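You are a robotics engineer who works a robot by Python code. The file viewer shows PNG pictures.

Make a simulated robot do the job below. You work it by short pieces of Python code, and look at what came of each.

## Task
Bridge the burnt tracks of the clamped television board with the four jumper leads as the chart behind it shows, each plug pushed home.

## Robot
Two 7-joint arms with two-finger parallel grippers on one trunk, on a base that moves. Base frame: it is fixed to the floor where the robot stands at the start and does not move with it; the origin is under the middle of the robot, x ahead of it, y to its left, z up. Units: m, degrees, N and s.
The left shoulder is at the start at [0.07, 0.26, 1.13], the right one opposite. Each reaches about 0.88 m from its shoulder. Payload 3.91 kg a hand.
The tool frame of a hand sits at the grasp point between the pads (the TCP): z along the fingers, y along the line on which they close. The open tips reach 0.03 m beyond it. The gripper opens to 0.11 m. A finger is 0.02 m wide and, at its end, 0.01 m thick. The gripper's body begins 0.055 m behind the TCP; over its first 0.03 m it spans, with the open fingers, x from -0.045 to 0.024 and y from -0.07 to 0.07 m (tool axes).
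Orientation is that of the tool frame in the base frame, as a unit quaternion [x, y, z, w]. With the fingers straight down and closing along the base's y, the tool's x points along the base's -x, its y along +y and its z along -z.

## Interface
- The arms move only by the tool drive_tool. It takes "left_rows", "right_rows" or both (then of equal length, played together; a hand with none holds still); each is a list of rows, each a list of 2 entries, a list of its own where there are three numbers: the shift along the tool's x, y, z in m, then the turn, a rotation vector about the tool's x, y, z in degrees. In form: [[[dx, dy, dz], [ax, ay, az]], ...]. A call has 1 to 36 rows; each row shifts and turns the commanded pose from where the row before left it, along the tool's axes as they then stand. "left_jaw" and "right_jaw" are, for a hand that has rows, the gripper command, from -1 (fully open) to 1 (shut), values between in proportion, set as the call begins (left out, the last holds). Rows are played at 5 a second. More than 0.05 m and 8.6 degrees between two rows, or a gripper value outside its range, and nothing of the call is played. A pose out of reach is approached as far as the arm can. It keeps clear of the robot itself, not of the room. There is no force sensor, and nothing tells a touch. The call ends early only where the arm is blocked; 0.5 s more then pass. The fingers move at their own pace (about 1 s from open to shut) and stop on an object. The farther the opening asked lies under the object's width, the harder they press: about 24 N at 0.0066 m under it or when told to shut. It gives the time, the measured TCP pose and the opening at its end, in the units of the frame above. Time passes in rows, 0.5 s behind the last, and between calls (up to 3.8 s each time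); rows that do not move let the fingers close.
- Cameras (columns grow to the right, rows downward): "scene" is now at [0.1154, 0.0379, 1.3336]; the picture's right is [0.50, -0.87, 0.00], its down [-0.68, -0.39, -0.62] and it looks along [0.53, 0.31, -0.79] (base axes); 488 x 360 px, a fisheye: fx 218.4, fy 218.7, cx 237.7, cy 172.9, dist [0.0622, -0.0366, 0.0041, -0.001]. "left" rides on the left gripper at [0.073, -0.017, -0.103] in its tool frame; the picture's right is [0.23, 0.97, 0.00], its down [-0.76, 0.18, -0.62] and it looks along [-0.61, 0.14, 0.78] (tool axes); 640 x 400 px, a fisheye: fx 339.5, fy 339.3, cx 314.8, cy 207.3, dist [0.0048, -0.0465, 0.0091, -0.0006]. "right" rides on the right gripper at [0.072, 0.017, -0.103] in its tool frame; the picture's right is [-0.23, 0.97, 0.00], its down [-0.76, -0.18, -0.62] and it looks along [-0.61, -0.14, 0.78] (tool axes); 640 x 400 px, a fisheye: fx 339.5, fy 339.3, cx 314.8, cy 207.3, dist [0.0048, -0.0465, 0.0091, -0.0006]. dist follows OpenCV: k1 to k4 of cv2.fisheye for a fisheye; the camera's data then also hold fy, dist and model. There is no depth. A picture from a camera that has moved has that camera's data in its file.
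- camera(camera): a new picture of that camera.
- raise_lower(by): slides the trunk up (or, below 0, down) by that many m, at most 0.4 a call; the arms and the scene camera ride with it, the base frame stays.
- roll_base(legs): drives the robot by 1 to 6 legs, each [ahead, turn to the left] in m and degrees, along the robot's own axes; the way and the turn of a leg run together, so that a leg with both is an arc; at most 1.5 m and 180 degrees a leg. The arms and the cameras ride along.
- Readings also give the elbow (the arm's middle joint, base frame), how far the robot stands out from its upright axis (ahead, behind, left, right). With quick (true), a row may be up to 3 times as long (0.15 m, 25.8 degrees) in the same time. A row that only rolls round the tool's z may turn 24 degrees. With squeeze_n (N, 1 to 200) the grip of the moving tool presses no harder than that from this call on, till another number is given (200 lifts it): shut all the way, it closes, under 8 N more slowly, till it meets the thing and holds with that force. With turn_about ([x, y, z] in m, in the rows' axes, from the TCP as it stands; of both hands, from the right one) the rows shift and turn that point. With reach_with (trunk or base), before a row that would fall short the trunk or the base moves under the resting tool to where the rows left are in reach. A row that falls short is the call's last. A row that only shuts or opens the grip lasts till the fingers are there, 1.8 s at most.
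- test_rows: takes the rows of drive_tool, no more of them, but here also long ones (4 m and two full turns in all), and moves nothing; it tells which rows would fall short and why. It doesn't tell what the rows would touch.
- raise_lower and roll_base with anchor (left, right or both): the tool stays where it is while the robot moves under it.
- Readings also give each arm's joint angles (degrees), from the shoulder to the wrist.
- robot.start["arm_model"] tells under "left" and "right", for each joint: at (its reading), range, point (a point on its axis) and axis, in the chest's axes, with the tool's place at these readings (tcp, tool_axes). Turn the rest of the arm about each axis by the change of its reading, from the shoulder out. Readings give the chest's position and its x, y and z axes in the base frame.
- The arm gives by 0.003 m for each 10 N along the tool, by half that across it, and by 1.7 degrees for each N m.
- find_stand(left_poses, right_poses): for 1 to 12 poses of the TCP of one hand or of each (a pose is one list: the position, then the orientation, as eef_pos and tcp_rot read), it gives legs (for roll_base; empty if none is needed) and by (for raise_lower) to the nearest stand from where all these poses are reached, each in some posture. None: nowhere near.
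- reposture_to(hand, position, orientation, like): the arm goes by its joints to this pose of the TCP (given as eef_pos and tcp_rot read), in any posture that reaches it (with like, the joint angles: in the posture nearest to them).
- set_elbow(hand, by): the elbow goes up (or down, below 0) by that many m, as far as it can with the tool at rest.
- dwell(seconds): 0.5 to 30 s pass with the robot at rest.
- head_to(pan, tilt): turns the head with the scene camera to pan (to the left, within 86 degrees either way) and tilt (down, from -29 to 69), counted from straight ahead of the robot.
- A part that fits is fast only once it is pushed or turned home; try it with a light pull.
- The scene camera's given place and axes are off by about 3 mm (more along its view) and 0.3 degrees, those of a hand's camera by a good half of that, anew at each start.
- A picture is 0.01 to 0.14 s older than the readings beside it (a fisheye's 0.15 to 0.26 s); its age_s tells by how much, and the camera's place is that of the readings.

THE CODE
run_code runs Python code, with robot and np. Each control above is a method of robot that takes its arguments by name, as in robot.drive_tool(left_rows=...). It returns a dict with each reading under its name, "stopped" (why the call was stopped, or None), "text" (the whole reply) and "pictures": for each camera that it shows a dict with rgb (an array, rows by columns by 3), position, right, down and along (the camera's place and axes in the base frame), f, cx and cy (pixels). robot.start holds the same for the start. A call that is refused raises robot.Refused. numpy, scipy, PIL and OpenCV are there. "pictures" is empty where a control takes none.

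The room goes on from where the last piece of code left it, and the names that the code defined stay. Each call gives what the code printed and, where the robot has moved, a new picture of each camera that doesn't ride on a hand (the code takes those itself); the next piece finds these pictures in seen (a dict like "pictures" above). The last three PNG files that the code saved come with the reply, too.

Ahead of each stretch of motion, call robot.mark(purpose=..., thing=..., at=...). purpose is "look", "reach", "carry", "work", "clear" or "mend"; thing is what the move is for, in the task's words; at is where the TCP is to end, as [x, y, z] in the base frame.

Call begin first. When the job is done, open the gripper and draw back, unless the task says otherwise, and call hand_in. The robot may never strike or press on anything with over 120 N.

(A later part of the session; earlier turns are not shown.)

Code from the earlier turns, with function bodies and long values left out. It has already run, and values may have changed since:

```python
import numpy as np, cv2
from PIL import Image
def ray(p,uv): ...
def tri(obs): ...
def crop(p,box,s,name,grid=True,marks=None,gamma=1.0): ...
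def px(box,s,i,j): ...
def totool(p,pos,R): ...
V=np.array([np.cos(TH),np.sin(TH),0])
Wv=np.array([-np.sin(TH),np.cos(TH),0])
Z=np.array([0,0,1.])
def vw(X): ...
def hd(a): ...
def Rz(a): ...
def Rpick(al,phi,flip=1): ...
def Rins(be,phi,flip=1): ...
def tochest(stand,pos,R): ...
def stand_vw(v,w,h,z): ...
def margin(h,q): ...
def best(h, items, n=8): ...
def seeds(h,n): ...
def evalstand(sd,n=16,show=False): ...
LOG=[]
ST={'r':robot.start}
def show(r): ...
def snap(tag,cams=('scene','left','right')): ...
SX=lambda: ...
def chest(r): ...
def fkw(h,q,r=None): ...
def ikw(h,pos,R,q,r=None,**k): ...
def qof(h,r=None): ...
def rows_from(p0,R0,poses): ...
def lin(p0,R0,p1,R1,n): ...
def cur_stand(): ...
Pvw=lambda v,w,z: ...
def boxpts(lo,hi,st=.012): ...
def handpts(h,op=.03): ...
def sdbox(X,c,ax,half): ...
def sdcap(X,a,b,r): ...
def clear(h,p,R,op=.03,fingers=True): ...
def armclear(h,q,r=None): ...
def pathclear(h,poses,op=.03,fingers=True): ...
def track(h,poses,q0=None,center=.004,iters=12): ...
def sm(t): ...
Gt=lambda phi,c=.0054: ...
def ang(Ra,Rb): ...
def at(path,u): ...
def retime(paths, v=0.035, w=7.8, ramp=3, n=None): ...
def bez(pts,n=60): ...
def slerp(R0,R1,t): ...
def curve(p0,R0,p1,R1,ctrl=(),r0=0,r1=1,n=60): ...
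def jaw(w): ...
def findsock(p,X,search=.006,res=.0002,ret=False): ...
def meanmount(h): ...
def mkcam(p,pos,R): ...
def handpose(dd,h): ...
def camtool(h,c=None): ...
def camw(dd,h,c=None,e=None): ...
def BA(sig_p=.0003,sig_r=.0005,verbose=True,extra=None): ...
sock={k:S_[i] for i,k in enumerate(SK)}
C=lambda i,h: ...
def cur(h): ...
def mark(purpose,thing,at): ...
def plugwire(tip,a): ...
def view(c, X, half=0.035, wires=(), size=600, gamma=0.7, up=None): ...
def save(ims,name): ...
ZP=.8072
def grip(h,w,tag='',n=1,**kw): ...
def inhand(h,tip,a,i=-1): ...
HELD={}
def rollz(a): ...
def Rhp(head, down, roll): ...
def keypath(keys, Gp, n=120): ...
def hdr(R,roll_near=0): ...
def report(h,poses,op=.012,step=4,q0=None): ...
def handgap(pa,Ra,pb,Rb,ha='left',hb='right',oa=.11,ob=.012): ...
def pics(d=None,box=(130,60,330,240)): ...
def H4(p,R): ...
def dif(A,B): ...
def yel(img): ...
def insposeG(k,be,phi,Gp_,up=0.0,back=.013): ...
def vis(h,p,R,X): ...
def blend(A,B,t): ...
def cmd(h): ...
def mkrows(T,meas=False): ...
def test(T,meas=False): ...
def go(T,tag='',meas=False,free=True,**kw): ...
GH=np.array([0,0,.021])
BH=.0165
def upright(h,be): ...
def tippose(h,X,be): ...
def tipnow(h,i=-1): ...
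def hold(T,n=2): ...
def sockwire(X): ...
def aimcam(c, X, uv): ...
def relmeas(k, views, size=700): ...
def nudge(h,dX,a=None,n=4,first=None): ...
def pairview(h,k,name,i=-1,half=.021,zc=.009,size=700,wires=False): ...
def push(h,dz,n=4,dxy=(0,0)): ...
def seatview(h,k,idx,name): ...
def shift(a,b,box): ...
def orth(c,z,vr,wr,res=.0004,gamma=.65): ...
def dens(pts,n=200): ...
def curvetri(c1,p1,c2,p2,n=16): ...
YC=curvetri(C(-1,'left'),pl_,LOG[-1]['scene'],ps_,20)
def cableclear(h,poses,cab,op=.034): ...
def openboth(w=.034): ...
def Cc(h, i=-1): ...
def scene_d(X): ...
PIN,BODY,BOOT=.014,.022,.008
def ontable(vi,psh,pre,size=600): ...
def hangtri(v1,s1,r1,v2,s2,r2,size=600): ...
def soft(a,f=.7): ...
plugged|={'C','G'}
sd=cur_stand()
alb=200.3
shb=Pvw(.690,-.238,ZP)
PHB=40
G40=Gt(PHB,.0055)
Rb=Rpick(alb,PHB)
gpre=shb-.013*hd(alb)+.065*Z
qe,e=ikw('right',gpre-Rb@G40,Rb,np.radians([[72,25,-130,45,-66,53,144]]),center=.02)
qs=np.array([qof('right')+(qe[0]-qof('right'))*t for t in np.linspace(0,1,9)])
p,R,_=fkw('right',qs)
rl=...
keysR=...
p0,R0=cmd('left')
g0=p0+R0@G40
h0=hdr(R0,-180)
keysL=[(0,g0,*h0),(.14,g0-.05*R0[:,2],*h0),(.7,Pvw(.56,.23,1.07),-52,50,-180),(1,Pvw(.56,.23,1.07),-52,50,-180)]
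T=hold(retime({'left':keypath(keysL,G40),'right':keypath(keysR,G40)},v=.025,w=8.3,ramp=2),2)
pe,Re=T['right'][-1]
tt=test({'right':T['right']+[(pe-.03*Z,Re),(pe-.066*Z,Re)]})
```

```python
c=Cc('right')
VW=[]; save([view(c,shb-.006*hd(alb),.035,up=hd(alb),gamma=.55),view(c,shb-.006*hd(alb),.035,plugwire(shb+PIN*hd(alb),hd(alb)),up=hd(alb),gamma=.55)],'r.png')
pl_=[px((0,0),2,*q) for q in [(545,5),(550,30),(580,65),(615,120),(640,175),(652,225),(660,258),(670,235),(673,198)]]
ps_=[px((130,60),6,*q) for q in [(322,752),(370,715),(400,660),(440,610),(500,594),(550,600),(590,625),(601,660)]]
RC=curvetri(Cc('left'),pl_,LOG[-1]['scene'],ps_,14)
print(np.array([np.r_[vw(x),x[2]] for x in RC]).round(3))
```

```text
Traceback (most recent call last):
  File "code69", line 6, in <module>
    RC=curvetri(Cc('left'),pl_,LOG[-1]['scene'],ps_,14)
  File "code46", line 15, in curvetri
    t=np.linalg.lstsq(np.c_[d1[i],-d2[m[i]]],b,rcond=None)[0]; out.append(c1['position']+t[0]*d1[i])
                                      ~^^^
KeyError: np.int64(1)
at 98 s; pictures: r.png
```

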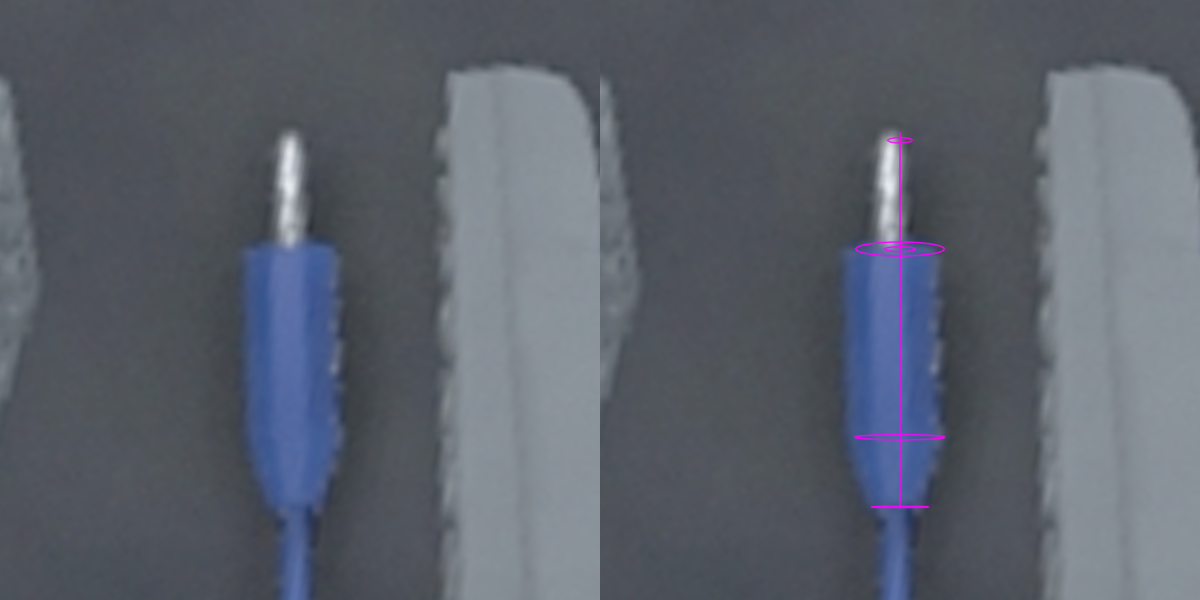

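```python
def curvetri(c1,p1,c2,p2,n=16):
    d1=ray(c1,dens(p1,120)); d2=ray(c2,dens(p2,240)); b=c2['position']-c1['position']
    Nn=np.cross(d1[:,None],d2[None]); D=np.abs(Nn@b)/np.linalg.norm(Nn,axis=2)
    A_=D.copy(); A_[1:,0]=np.cumsum(D[:,0])[1:]
    for i in range(1,len(d1)):
        for j in range(1,len(d2)): A_[i,j]=D[i,j]+min(A_[i-1,j],A_[i,j-1],A_[i-1,j-1])
    i,j=len(d1)-1,len(d2)-1; m={}
    while i>0 and j>0:
        m[i]=j; i,j=min([(i-1,j),(i,j-1),(i-1,j-1)],key=lambda q:A_[q])
    out=[]
    for i in np.linspace(1,len(d1)-1,n).astype(int):
        t=np.linalg.lstsq(np.c_[d1[i],-d2[m.get(i,0)]],b,rcond=None)[0]; out.append(c1['position']+t[0]*d1[i])
    return np.array(out)
RC=curvetri(Cc('left'),pl_,LOG[-1]['scene'],ps_,14)
print(np.array([np.r_[vw(x),x[2]] for x in RC]).round(3))
shb,alb,L_=ontable(0,(290.5,251),(294.5,508)); print(shb.round(4),vw(shb),alb,L_)
Rg=Rpick(alb-1,PHB); pg=shb-.0135*hd(alb)-Rg@Gt(PHB,.0056); cc=clear('right',pg,Rg,.034); print(cc)
p0,R0=cmd('right')
T=hold(retime({'right':curve(p0,R0,pg,Rg,[pg+.03*Z],0,.7)},v=.018,ramp=2)); report('right',T['right'],.034)
if min(v for k,v in cc.items() if k!='table')>.01:
    r=go(T,'b at')
    wires=plugwire(shb+PIN*hd(alb),hd(alb))
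    VW=[]; save([view(Cc('right'),shb-.008*hd(alb),.035,up=hd(alb),gamma=.55),view(Cc('right'),shb-.008*hd(alb),.035,wires,up=hd(alb),gamma=.55)],'r.png')
    save([view(C(-1,'left'),shb+.01*Z,.06,gamma=.5)],'l.png')
```

```text
[[0.531 0.156 0.911]
 [0.538 0.149 0.917]
 [0.549 0.142 0.919]
 [0.56  0.137 0.922]
 [0.569 0.133 0.927]
 [0.578 0.131 0.935]
 [0.587 0.128 0.942]
 [0.595 0.124 0.95 ]
 [0.603 0.119 0.958]
 [0.61  0.113 0.965]
 [0.622 0.098 0.97 ]
 [0.649 0.049 0.949]
 [0.656 0.041 0.925]
 [0.656 0.037 0.902]]
[0.7293 0.0407 0.8072] [ 0.69  -0.239] -158.78009523242486 0.02992254363752343
{'table': 0.002, 'board': 0.129, 'chart': 0.066, 'wall': 0.101, 'rods': 0.441, 'sock': 0.167}
right n 8 err 0.0 margin 12.2
[[  79.   33. -122.   61.  -72.   45.  148.]
 [  72.   26. -128.   47.  -66.   51.  144.]
 [  71.   26. -129.   46.  -66.   52.  144.]]
{'table': 0.002, 'board': 0.129, 'chart': 0.066, 'wall': 0.101, 'rods': 0.441, 'sock': 0.167} {'table': 0.117, 'board': 0.209, 'chart': 0.066, 'wall': 0.103, 'rods': 0.455, 'sock': 0.24}
t 99.7 stopped None base [0.206, -0.1239, 54.7] chest [0.2084, -0.1249, 1.3298]
  left [0.418, 0.4432, 1.0866] [0.412, 0.844, -0.151, 0.309] 0.045 [92.2, 31.2, -100.9, 76.3, -58.0, 38.4, 37.2]
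  right [0.7531, 0.0509, 0.8315] [-0.167, 0.925, -0.059, -0.336] 0.0336 [71.0, 25.3, -127.8, 44.6, -67.5, 51.7, 142.7]
LOG 35
   right to aim [0.77 1.02 0.07] [ 0.13 -0.04  0.24] to cmd [0.77 1.02 0.07] [ 0.13 -0.04  0.24]
at 100 s; pictures: scene, r.png, l.png
```

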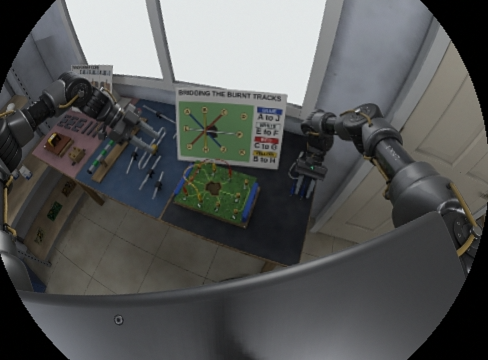

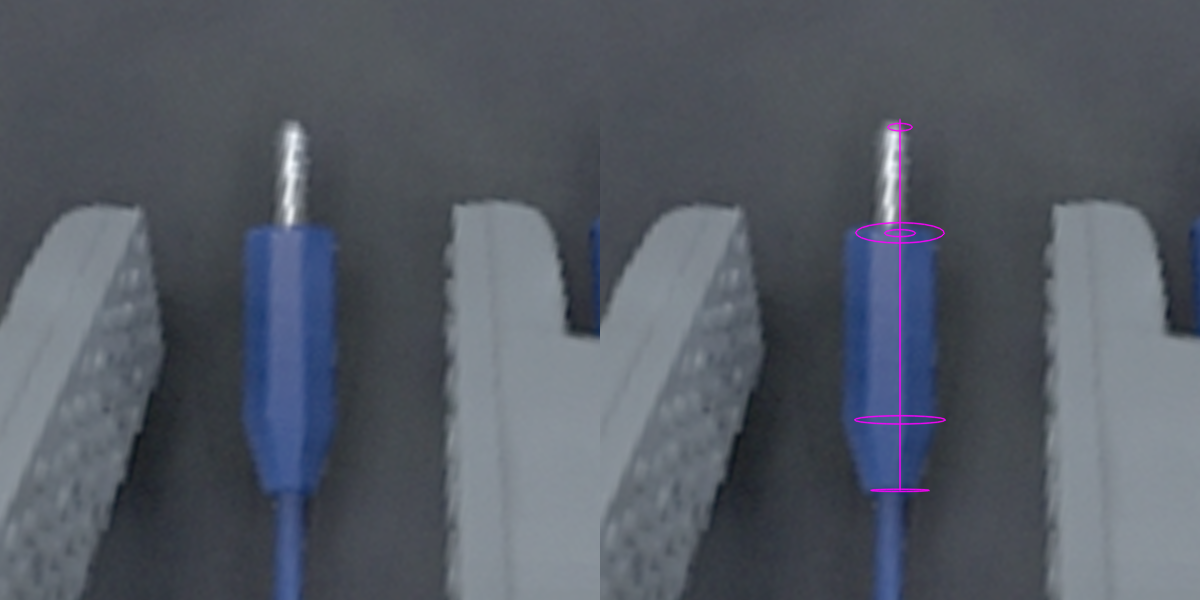

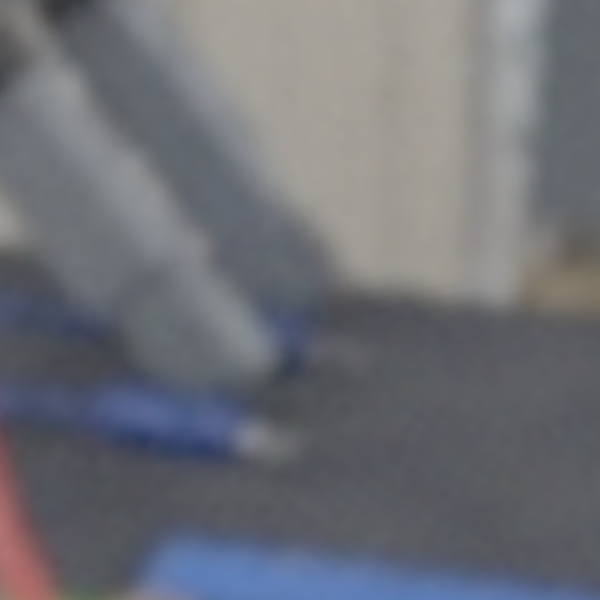

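```python
r=grip('right',0,'b closed',n=2)
p0,R0=cmd('right'); t_=R0.T@(shb+PIN*hd(alb)-p0); a_=R0.T@hd(alb); t_[1]=0; a_[1]=0; HELD['right']=(t_,a_/np.linalg.norm(a_)); print(HELD['right'])
save([view(Cc('right'),shb-.008*hd(alb),.035,wires,up=hd(alb),gamma=.55)],'r.png')
Gb=Gt(PHB,.0056); g0=p0+R0@Gb; h0=hdr(R0,360); h0=(h0[0]%360,h0[1],h0[2]); print(h0)
keys=[(0,g0,*h0),(.25,g0+.07*Z-.005*V,h0[0]-3,52,352),(.65,Pvw(.685,-.215,1.02),183,55,320),(1,Pvw(.665,-.195,1.15),172,55,295)]
T=retime({'right':keypath(keys,Gb)},v=.025,w=8,ramp=3)
qs=report('right',T['right']); cc=pathclear('right',T['right'],.012)
keys2=[(0,*keys[-1][1:]),(.45,Pvw(.62,-.10,1.26),156,56,245),(1,Pvw(.565,.03,1.275),135,58,180)]
T2=retime({'right':keypath(keys2,Gb)},v=.022,w=7,ramp=4); report('right',T2['right'],q0=qs[-1]); print(test({'right':T['right']+T2['right'][1::2]}))
if margin('right',qs).min()>8 and cc['chart']>.03:
    mark('carry','blue jumper lead',T2['right'][-1][0]); r=go(T,'b up')
    crop(LOG[-1]['scene'],(230,70,370,220),7,'s.png',gamma=.65); Image.fromarray(LOG[-1]['left']['rgb']).resize((1280,800),Image.LANCZOS).save('l.png')
```

```text
t 100.7 stopped None base [0.206, -0.1239, 54.7] chest [0.2084, -0.1248, 1.3298]
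  left [0.4181, 0.4432, 1.0865] [0.412, 0.844, -0.152, 0.308] 0.045 [92.2, 31.2, -100.9, 76.3, -58.0, 38.4, 37.2]
  right [0.7533, 0.0508, 0.8314] [-0.163, 0.926, -0.059, -0.337] 0.0092 [71.0, 25.5, -127.4, 44.7, -67.6, 51.5, 143.0]
LOG 36
(array([0.01491589, 0.        , 0.04360177]), array([0.76633114, 0.        , 0.64244578]))
(np.float64(200.2518312589666), np.float64(50.025005814012815), np.float64(359.9476739319694))
right n 17 err 0.0 margin 12.6
[[  71.   26. -127.   45.  -68.   51.  143.]
 [  81.   40. -116.   72.  -71.   38.  148.]
 [  91.   50. -110.   92.  -70.   35.  148.]
 [ 102.   55. -106.  104.  -71.   38.  147.]
 [ 109.   57. -103.  109.  -71.   42.  147.]]
{'table': 0.003, 'board': 0.131, 'chart': 0.066, 'wall': 0.101, 'rods': 0.44, 'sock': 0.168} {'table': 0.118, 'board': 0.21, 'chart': 0.065, 'wall': 0.092, 'rods': 0.455, 'sock': 0.241}
right n 18 err 0.0 margin 13.1
[[ 109.   57. -104.  109.  -71.   42.  147.]
 [ 115.   55. -101.  112.  -68.   43.  145.]
 [ 119.   49.  -97.  115.  -61.   40.  137.]
 [ 120.   39.  -96.  117.  -54.   29.  123.]
 [ 122.   30.  -97.  115.  -51.   22.  110.]
 [ 122.   30.  -98.  115.  -51.   22.  110.]]
{'table': 0.338, 'board': 0.307, 'chart': 0.233, 'wall': 0.16, 'rods': 0.492, 'sock': 0.316} {'table': 0.469, 'board': 0.456, 'chart': 0.277, 'wall': 0.111, 'rods': 0.651, 'sock': 0.462}
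every row is in reach
t 104.5 stopped None base [0.206, -0.1239, 54.7] chest [0.2091, -0.1247, 1.3298]
  left [0.4186, 0.4433, 1.0863] [0.412, 0.844, -0.152, 0.308] 0.045 [92.5, 31.2, -101.5, 76.4, -57.5, 38.6, 37.5]
  right [0.7022, 0.0648, 1.1734] [-0.452, 0.839, 0.18, -0.243] 0.0091 [108.5, 56.8, -102.5, 108.4, -72.0, 41.9, 146.7]
LOG 37
   right to aim [ 0.92 -0.58  1.65] [-0.14  0.07 -0.24] to cmd [ 0.92 -0.58  1.65] [-0.14  0.07 -0.24]
at 105 s; pictures: scene, r.png, s.png, l.png
```

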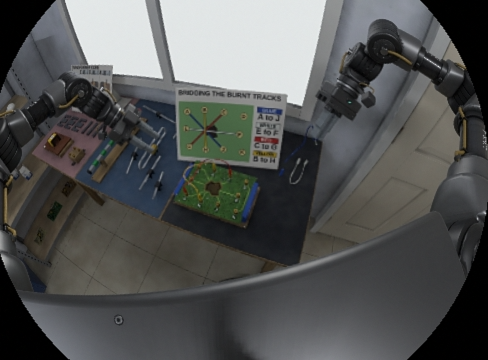

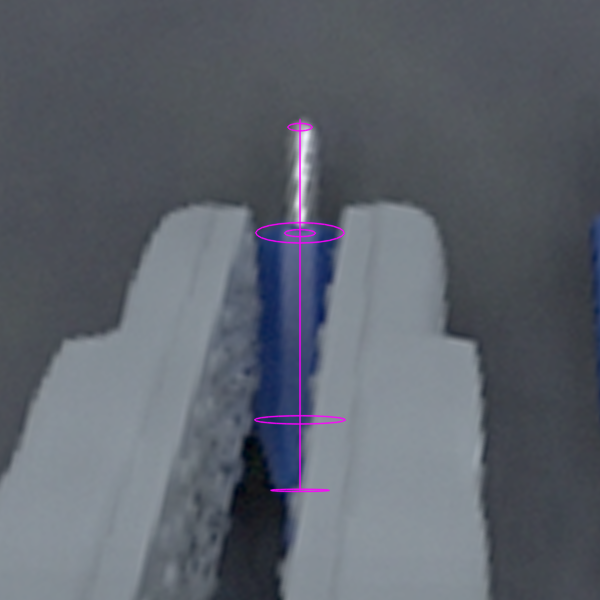

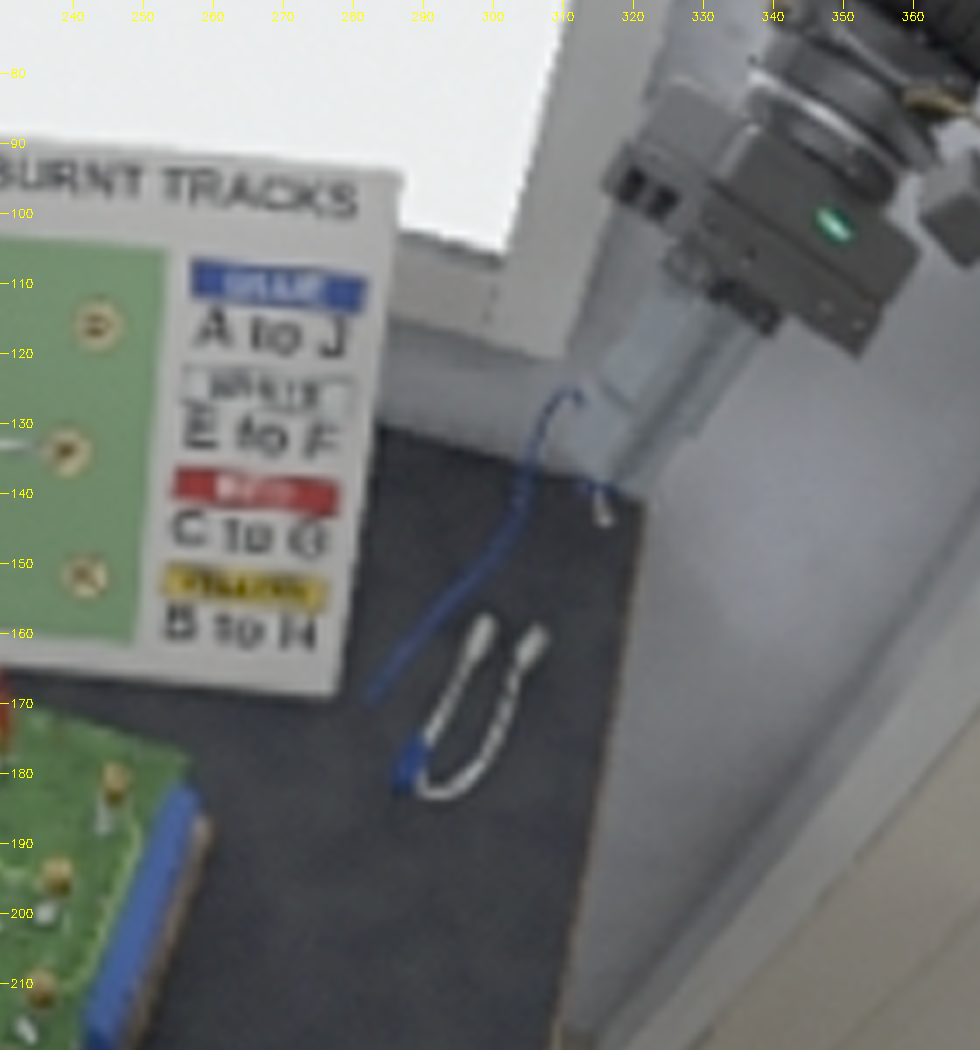

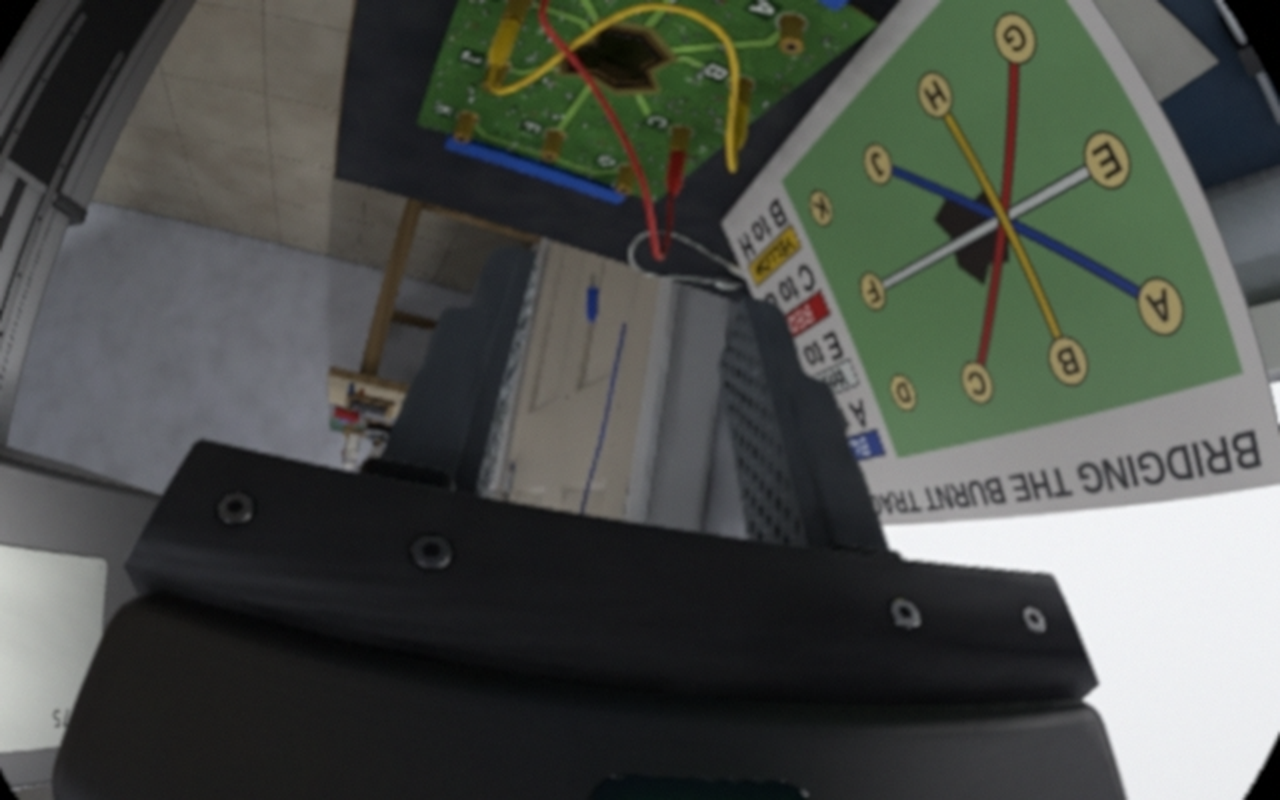

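```python
p0,R0=cmd('right'); h0=hdr(R0,295); keys2[0]=(0,p0+R0@Gb,h0[0]%360,h0[1],h0[2])
T=retime({'right':keypath(keys2,Gb)},v=.022,w=7,ramp=4)
print(min(handgap(*cur('left'),p,R,oa=.045) for p,R in T['right']))
r=go(T,'b over')
```

```text
0.239
t 112.6 stopped None base [0.206, -0.1239, 54.7] chest [0.2077, -0.1256, 1.3261]
  left [0.4181, 0.4432, 1.0866] [0.412, 0.844, -0.152, 0.308] 0.045 [92.8, 31.3, -101.4, 76.5, -57.7, 38.8, 37.7]
  right [0.5242, 0.2302, 1.2933] [0.888, -0.368, -0.256, -0.104] 0.0091 [119.7, 29.7, -93.1, 114.5, -55.4, 21.9, 109.0]
LOG 38
   right to aim [-2.21  1.76 -0.15] [-0.05  0.06 -0.11] to cmd [-2.21  1.76 -0.15] [-0.05  0.06 -0.11]
at 113 s; pictures: scene
```

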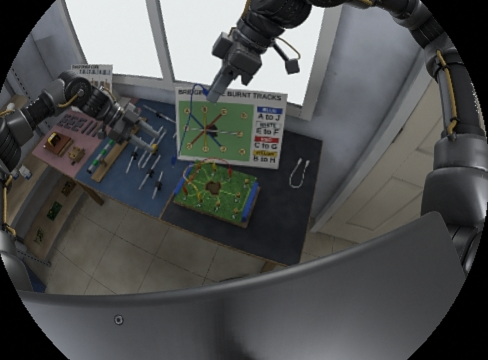

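```python
ST['r']=robot.dwell(seconds=1.0); d=snap('b hang'); print(len(LOG)-1,ST['r']['clock']); pics()
```

```text
39 115.5
at 116 s; pictures: scene, r.png, l.png, s.png
```

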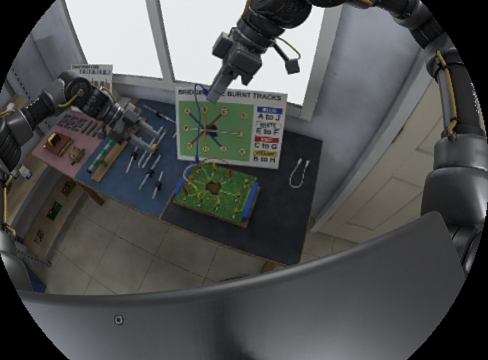

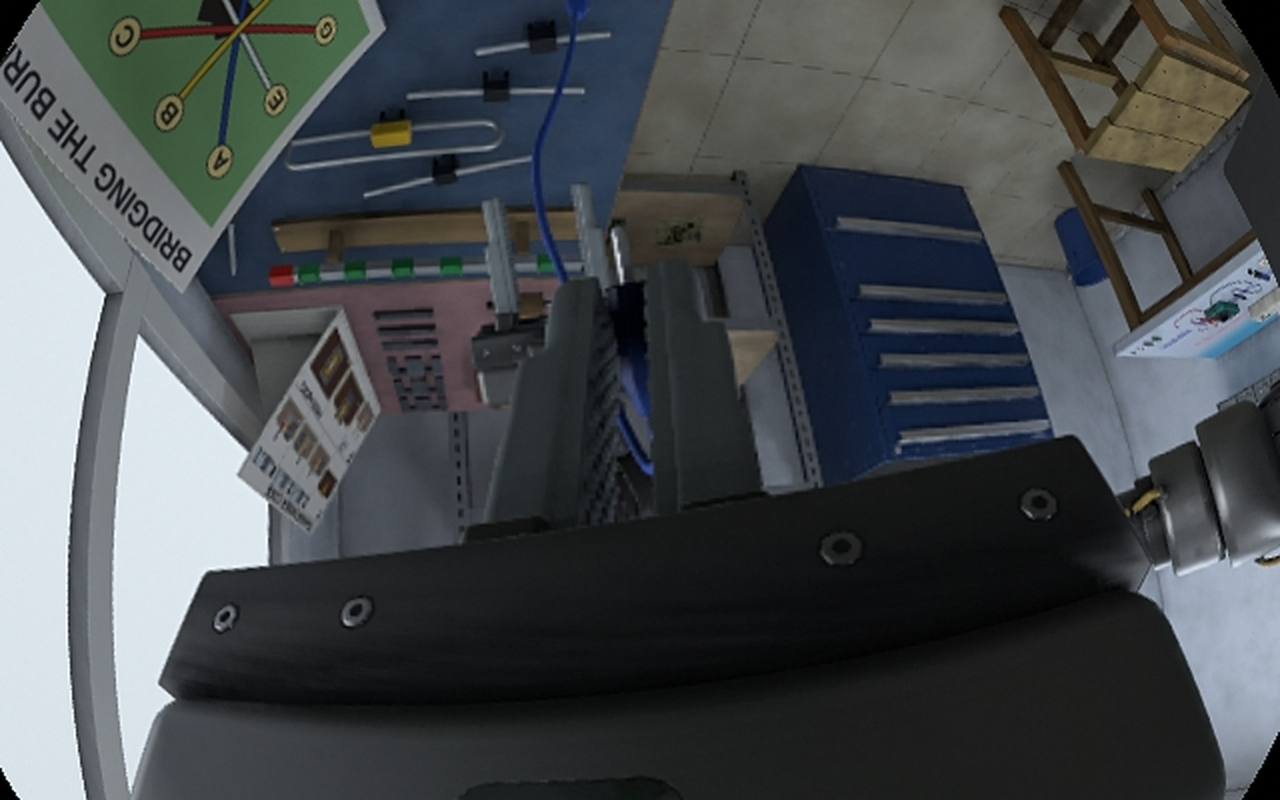

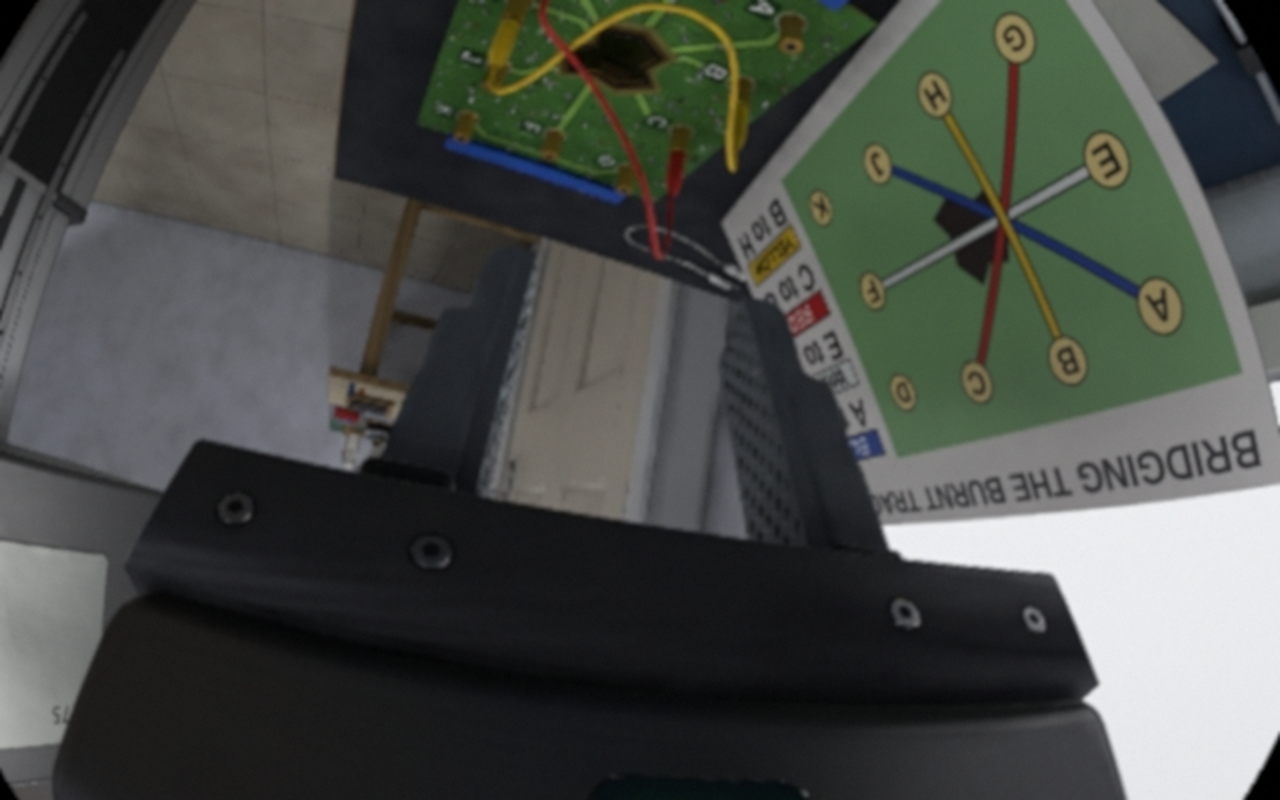

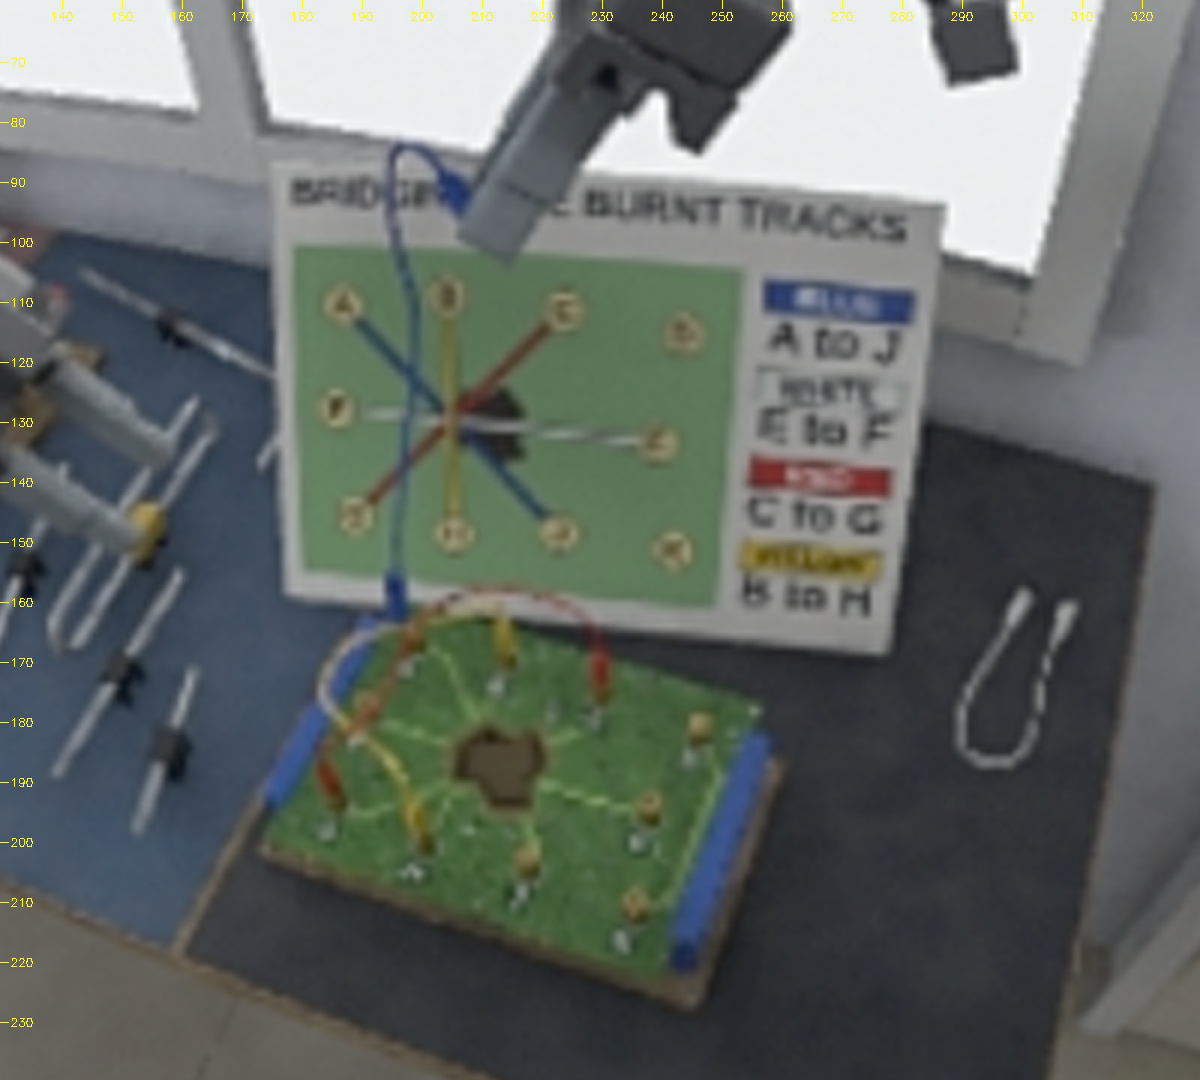

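```python
d=snap('b hang2')
save([crop(LOG[i]['right'],(260,0,320,40),8,None,gamma=.6) for i in (-2,-1)],'r.png')
save([crop(LOG[i]['scene'],(180,140,215,175),14,None,gamma=.7) for i in (-2,-1)],'s.png')
X,e=tri([(Cc('right'),(289,5)),(LOG[-2]['scene'],px((130,60),6,395,580))]); print(X,vw(X),e)
sd=cur_stand()
for bl,br in [(-70,50),(-85,50),(-100,50),(-85,70),(-85,90),(-85,105),(-100,90)]:
    pl,Rl=insposeG('A',bl,50,GH,.02,.0165); pr,Rr=insposeG('J',br,40,Gb,.02)
    tl=camtool('left'); tr=camtool('right'); cl_=pl+Rl@tl['position']; cr_=pr+Rr@tr['position']
    an=lambda X: round(float(np.degrees(np.arccos(abs(np.dot((X-cl_)[:2],(X-cr_)[:2]))/np.linalg.norm((X-cl_)[:2])/np.linalg.norm((X-cr_)[:2])))))
    mL,_=best('left',[(sd,pl,Rl)],16); mR,qR=best('right',[(sd,pr,Rr)],24)
    print(bl,br,'J in left',vis('left',pl,Rl,sock['J']),'A in right',vis('right',pr,Rr,sock['A']),'angles',an(sock['A']),an(sock['J']),mL.round(),mR.round(),qR.round(),cableclear('left',[(pl-.02*Z,Rl)],YC,.012),clear('left',pl-.02*Z,Rl,.034)['chart'],clear('right',pr-.02*Z,Rr,.034)['board'])
    print('      others in right',{k:vis('right',pr,Rr,sock[k]+.015*Z)[0,0] for k in 'BHG'},'in left',{k:vis('left',pl,Rl,sock[k]+.015*Z)[0,0] for k in 'BHGE'})
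```

```text
[0.47825675 0.29230836 1.06661103] [0.553 0.089] [-0.1  0.2  0.5  0.5]
-70 50 J in left [[101. 117.]] A in right [[328. 160.]] angles 72 34 [32.] [26.] [[  62.   15. -113.  118.  -30.  -86.  131.]] [0.009] 0.068 0.008
      others in right {'B': np.float64(275.0), 'H': np.float64(398.0), 'G': np.float64(437.0)} in left {'B': np.float64(284.0), 'H': np.float64(75.0), 'G': np.float64(70.0), 'E': np.float64(203.0)}
-85 50 J in left [[143. 140.]] A in right [[328. 160.]] angles 57 28 [16.] [26.] [[  62.   15. -113.  118.  -30.  -86.  131.]] [0.014] 0.053 0.008
      others in right {'B': np.float64(275.0), 'H': np.float64(398.0), 'G': np.float64(437.0)} in left {'B': np.float64(309.0), 'H': np.float64(109.0), 'G': np.float64(86.0), 'E': np.float64(197.0)}
-100 50 J in left [[188. 158.]] A in right [[328. 160.]] angles 42 21 [-1.] [26.] [[  64.   15. -116.  118.  -21.  -86.  126.]] [0.018] 0.04 0.008
      others in right {'B': np.float64(275.0), 'H': np.float64(398.0), 'G': np.float64(437.0)} in left {'B': np.float64(334.0), 'H': np.float64(147.0), 'G': np.float64(111.0), 'E': np.float64(201.0)}
-85 70 J in left [[143. 140.]] A in right [[266. 170.]] angles 47 8 [16.] [24.] [[  2.  14. -39. 120. -14. -61.  23.]] [0.014] 0.053 0.008
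      others in right {'B': np.float64(219.0), 'H': np.float64(369.0), 'G': np.float64(387.0)} in left {'B': np.float64(309.0), 'H': np.float64(109.0), 'G': np.float64(86.0), 'E': np.float64(197.0)}
-85 90 J in left [[143. 140.]] A in right [[204. 178.]] angles 38 12 [16.] [29.] [[ 21.  28. -48. 115. -42. -42.  51.]] [0.014] 0.053 0.008
      others in right {'B': np.float64(162.0), 'H': np.float64(337.0), 'G': np.float64(336.0)} in left {'B': np.float64(309.0), 'H': np.float64(109.0), 'G': np.float64(86.0), 'E': np.float64(197.0)}
-85 105 J in left [[143. 140.]] A in right [[157. 182.]] angles 31 27 [16.] [34.] [[ 42.  35. -74. 110. -34. -22.  56.]] [0.014] 0.053 0.008
      others in right {'B': np.float64(120.0), 'H': np.float64(312.0), 'G': np.float64(297.0)} in left {'B': np.float64(309.0), 'H': np.float64(109.0), 'G': np.float64(86.0), 'E': np.float64(197.0)}
-100 90 J in left [[188. 158.]] A in right [[204. 178.]] angles 23 19 [-1.] [29.] [[ 24.  30. -54. 115. -38. -41.  53.]] [0.018] 0.04 0.008
      others in right {'B': np.float64(162.0), 'H': np.float64(337.0), 'G': np.float64(336.0)} in left {'B': np.float64(334.0), 'H': np.float64(147.0), 'G': np.float64(111.0), 'E': np.float64(201.0)}
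at 117 s; pictures: r.png, s.png
```

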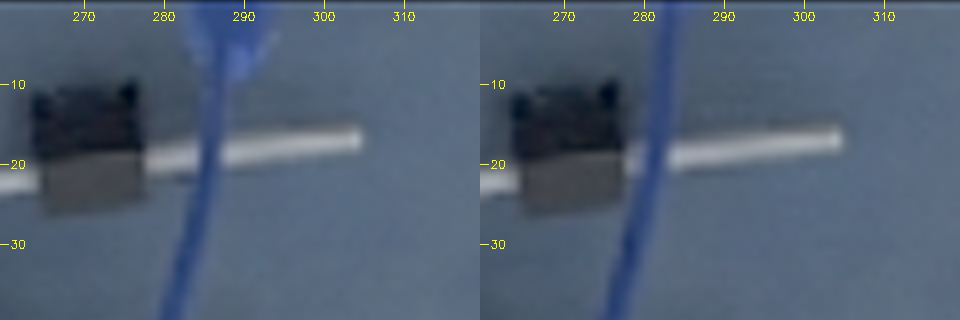

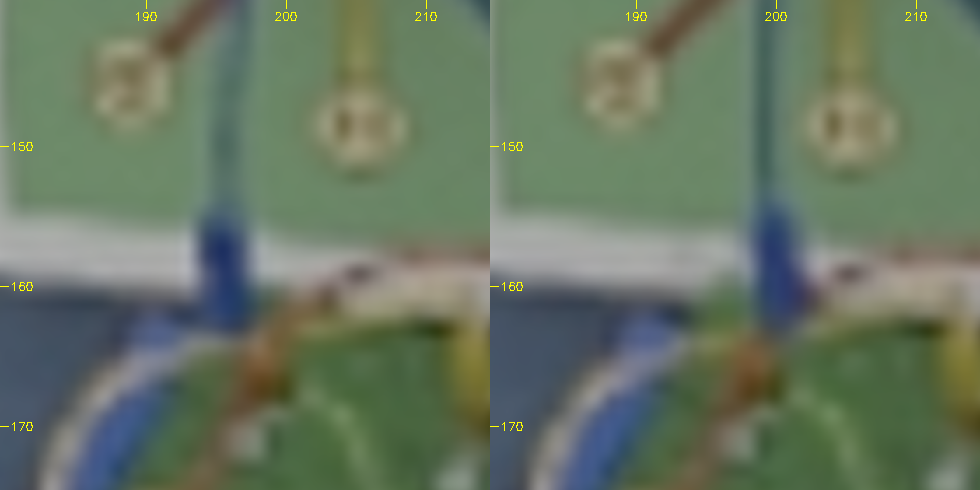

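```python
cs=LOG[-1]['scene']; dS=ray(cs,(200.3,161.8))[0]; shH=cs['position']+dS*(1.037-cs['position'][2])/dS[2]; print(shH.round(4),vw(shH))
bl=-68; Rl=Rins(bl+22.3,50); b=hd(bl+22.3); pl=shH+BH*Z-Rl@GH
p0,R0=cmd('left')
T=hold(retime({'left':curve(p0,R0,pl-.06*b,Rl,[pl-.10*b],0,.8)},v=.022,ramp=2))
report('left',T['left'],.045); print(min(handgap(p,R,*cur('right'),oa=.045) for p,R in T['left']),cableclear('left',[(pl,Rl)],RC,.045))
mark('reach','second plug of the blue jumper lead',pl)
r=go(T,'b2 pre')
```

```text
[0.487  0.2902 1.037 ] [0.561 0.084]
left n 9 err 0.0 margin 26.9
[[  93.   32. -101.   77.  -57.   38.   39.]
 [  88.   35.  -96.   98.  -51.   21.   57.]
 [  88.   34.  -96.  100.  -49.   19.   61.]]
{'table': 0.24, 'board': 0.18, 'chart': 0.206, 'wall': 0.388, 'rods': 0.223, 'sock': 0.13} {'table': 0.355, 'board': 0.302, 'chart': 0.273, 'wall': 0.42, 'rods': 0.325, 'sock': 0.264}
0.176 [0.076]
t 119.2 stopped None base [0.206, -0.1239, 54.7] chest [0.2074, -0.1253, 1.3261]
  left [0.4348, 0.3411, 1.0676] [0.367, 0.865, -0.133, 0.314] 0.045 [85.3, 33.6, -92.2, 99.9, -52.5, 17.4, 59.3]
  right [0.5233, 0.2305, 1.294] [0.888, -0.369, -0.256, -0.103] 0.0091 [119.6, 29.7, -93.0, 114.6, -55.4, 21.8, 109.1]
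LOG 41
   left to aim [-0.45 -1.9   0.57] [ 0.07  0.2  -0.31] to cmd [-0.45 -1.9   0.57] [ 0.07  0.2  -0.31]
at 119 s; pictures: scene
```

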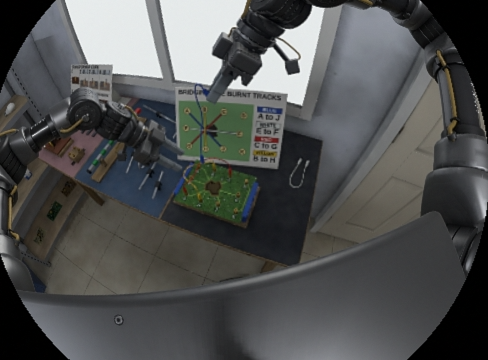

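```python
d=snap('b2 pre b')
VW=[]; save([view(Cc('left'),shH+.01*Z,.04,gamma=.6),view(LOG[-1]['scene'],shH+.01*Z,.04)],'l.png')
save([view(Cc('left',-2),shH+.01*Z,.04,gamma=.6),view(LOG[-2]['scene'],shH+.01*Z,.04)],'s.png')
```

```text
at 119 s; pictures: l.png, s.png
```

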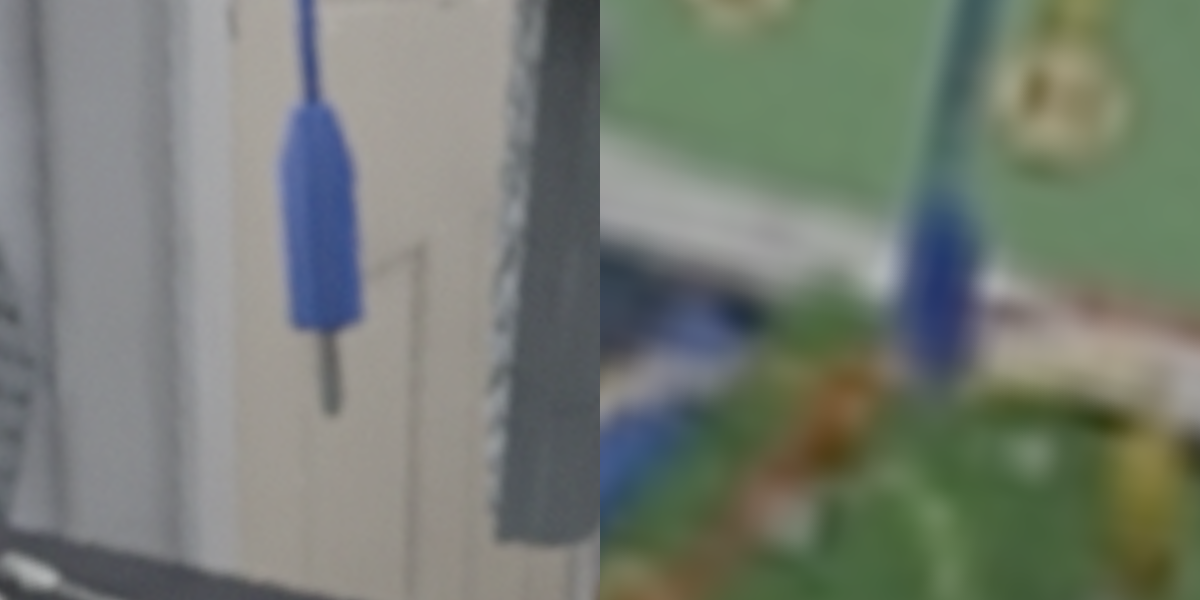

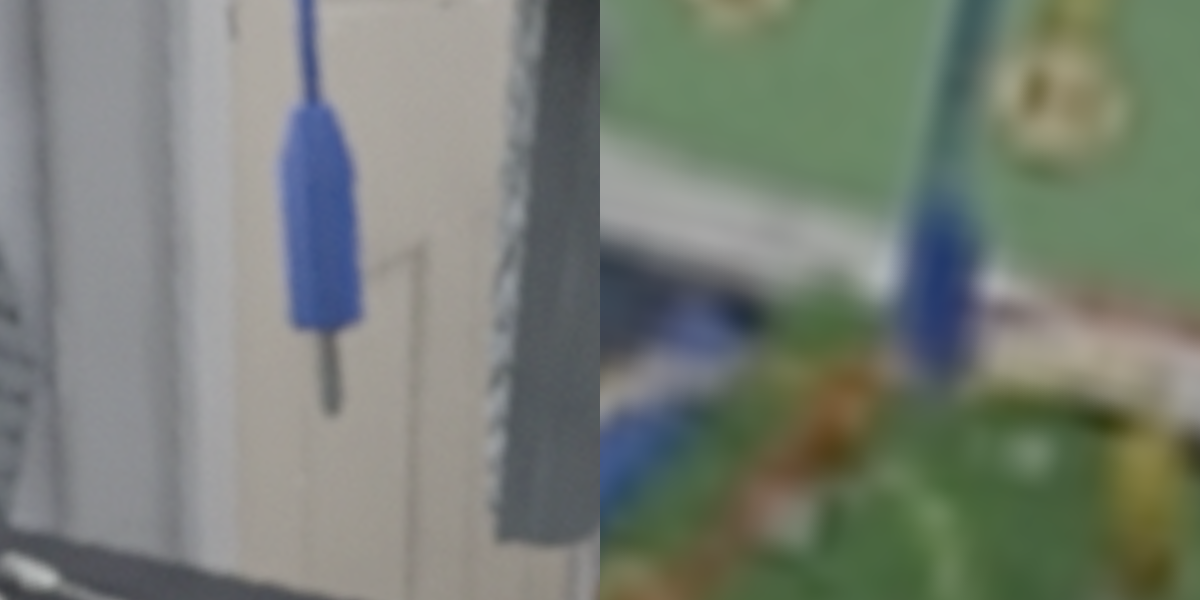

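```python
shH,aH=hangtri(0,(327,322),(313,106),1,(937,345),(942,207))
pl=shH-BH*aH-Rl@GH; wires=plugwire(shH+PIN*aH,aH)
p0,R0=cmd('left')
T=hold(retime({'left':curve(p0,R0,pl,Rl,[pl-.03*b],0,.8)},v=.018,ramp=2))
r=go(T,'b2 at')
VW=[]; save([view(Cc('left'),shH+.01*Z,.04,wires,gamma=.6),view(LOG[-1]['scene'],shH+.01*Z,.04,wires)],'l.png')
```

```text
[0.4887 0.2838 1.0423] [0.56  0.077] [ 0.   0.  -0.   0.2] [-0.1 -0.1  0.  -0.5] len 0.0297 [-0.058 -0.035 -0.998]
t 120.8 stopped None base [0.206, -0.1239, 54.7] chest [0.2082, -0.1248, 1.329]
  left [0.48, 0.2917, 1.0732] [0.363, 0.867, -0.133, 0.314] 0.045 [84.5, 26.2, -91.0, 100.7, -51.5, 11.8, 66.3]
  right [0.5234, 0.2304, 1.294] [0.888, -0.369, -0.256, -0.103] 0.0091 [119.4, 29.8, -93.1, 114.8, -55.3, 21.6, 109.1]
LOG 43
   left to aim [-0.06 -1.14 -1.2 ] [0.   0.17 0.21] to cmd [-0.06 -1.14 -1.2 ] [0.   0.17 0.21]
at 121 s; pictures: scene, l.png
```

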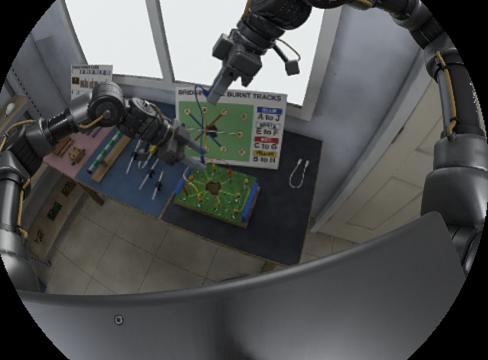

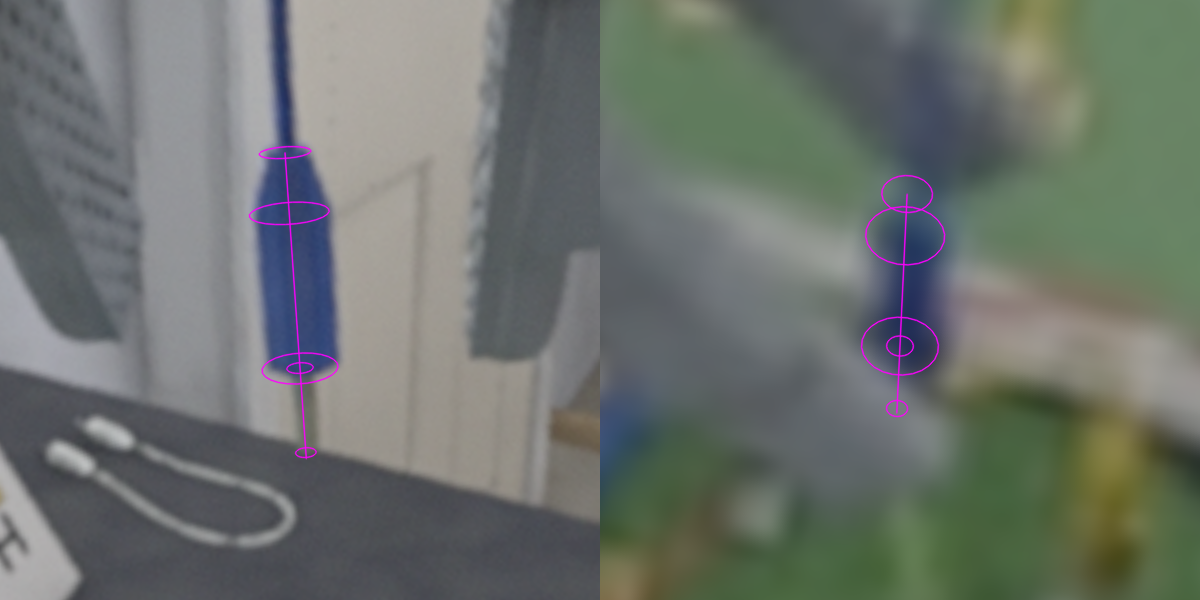

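```python
r=grip('left',0,'b2 closed',n=2)
p0,R0=cmd('left'); t_=R0.T@(shH+.0008*Z+PIN*aH-p0); a_=R0.T@aH; t_[1]=0; a_[1]=0; HELD['left']=(t_,a_/np.linalg.norm(a_)); print(HELD)
VW=[]; save([view(Cc('left'),shH+.01*Z,.04,plugwire(p0+R0@HELD['left'][0],R0@HELD['left'][1]),gamma=.6)],'l.png')
pl,Rl=tippose('left',sock['A']+.008*Z,-70); pr,Rr=tippose('right',sock['J']+.008*Z,113)
p0,R0=cmd('left'); PL=curve(p0,R0,pl,Rl,[p0+.05*V+.05*Wv+.01*Z,pl+.16*Z,pl+.07*Z],0,.75)
p0,R0=cmd('right'); PR=curve(p0,R0,pr,Rr,[p0-.13*Z,pr+.14*Z],0,.75)
T=hold(retime({'left':PL,'right':PR},v=.024,ramp=4))
ql=report('left',T['left']); qr=report('right',T['right'])
gap=min(handgap(*a,*b,oa=.012) for a,b in zip(T['left'],T['right'])); print('gap',gap,'dist',[round(float(np.linalg.norm(a[0]+a[1]@HELD['left'][0]-b[0]-b[1]@HELD['right'][0])),3) for a,b in zip(T['left'],T['right'])])
print(cableclear('left',T['left'],YC,.012)); print(cableclear('left',T['left'],RC,.012)); print(test(T))
def tipclear(h,poses,cab): cab=dens(cab,80); return [round(float(np.linalg.norm(cab-(p+R@HELD[h][0]),axis=1).min()),3) for p,R in poses]
print(tipclear('left',T['left'],RC),tipclear('left',T['left'],YC))
```

```text
t 121.8 stopped None base [0.206, -0.1239, 54.7] chest [0.2086, -0.1249, 1.329]
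  left [0.4805, 0.2919, 1.073] [0.363, 0.867, -0.133, 0.314] 0.0099 [84.5, 26.1, -91.0, 100.6, -51.5, 11.9, 66.2]
  right [0.5238, 0.2303, 1.294] [0.888, -0.369, -0.256, -0.103] 0.0091 [119.5, 29.8, -93.1, 114.8, -55.3, 21.6, 109.1]
LOG 44
{'right': (array([0.01491589, 0.        , 0.04360177]), array([0.76633114, 0.        , 0.64244578])), 'left': (array([0.019335  , 0.        , 0.04297379]), array([0.65445263, 0.        , 0.75610301]))}
left n 22 err 0.0 margin 32.6
[[  85.   26.  -91.  100.  -51.   12.   66.]
 [  87.   24.  -95.   89.  -51.   20.   60.]
 [  88.   20. -100.   75.  -49.   29.   52.]
 [  85.   15. -105.   63.  -45.   34.   45.]
 [  79.   11. -109.   52.  -41.   38.   41.]
 [  77.   10. -110.   48.  -40.   39.   40.]
 [  77.   10. -110.   48.  -40.   39.   40.]]
{'table': 0.095, 'board': 0.035, 'chart': 0.077, 'wall': 0.298, 'rods': 0.094, 'sock': 0.022} {'table': 0.208, 'board': 0.165, 'chart': 0.129, 'wall': 0.338, 'rods': 0.178, 'sock': 0.156}
right n 22 err 0.0 margin 20.6
[[ 120.   30.  -94.  115.  -55.   21.  109.]
 [ 111.   33.  -97.  121.  -48.   10.  106.]
 [  97.   35. -101.  123.  -39.   -4.   96.]
 [  80.   37. -104.  120.  -27.  -11.   78.]
 [  68.   35. -106.  111.  -18.  -11.   64.]
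 [  64.   35. -105.  107.  -17.  -10.   61.]
 [  64.   35. -105.  107.  -17.  -10.   61.]]
{'table': 0.091, 'board': 0.031, 'chart': 0.184, 'wall': 0.312, 'rods': 0.229, 'sock': 0.019} {'table': 0.18, 'board': 0.127, 'chart': 0.208, 'wall': 0.127, 'rods': 0.377, 'sock': 0.135}
gap 0.08 dist [0.225, 0.219, 0.204, 0.187, 0.172, 0.162, 0.157, 0.155, 0.156, 0.158, 0.162, 0.165, 0.168, 0.171, 0.173, 0.174, 0.174, 0.174, 0.175, 0.175, 0.175, 0.175]
[0.122, 0.123, 0.123, 0.125, 0.127, 0.127, 0.124, 0.118, 0.11, 0.1, 0.088, 0.074, 0.059, 0.044, 0.028, 0.015, 0.012, 0.011, 0.01, 0.01, 0.01, 0.01]
[0.089, 0.087, 0.084, 0.081, 0.081, 0.08, 0.078, 0.074, 0.069, 0.063, 0.057, 0.051, 0.044, 0.04, 0.04, 0.045, 0.047, 0.049, 0.051, 0.051, 0.051, 0.051]
every row is in reach
[0.086, 0.083, 0.078, 0.072, 0.068, 0.065, 0.063, 0.061, 0.06, 0.057, 0.056, 0.055, 0.057, 0.061, 0.067, 0.075, 0.084, 0.091, 0.094, 0.095, 0.095, 0.095] [0.109, 0.109, 0.111, 0.115, 0.118, 0.114, 0.109, 0.102, 0.094, 0.085, 0.074, 0.062, 0.049, 0.037, 0.029, 0.029, 0.037, 0.045, 0.049, 0.05, 0.05, 0.05]
at 122 s; pictures: scene, l.png
```

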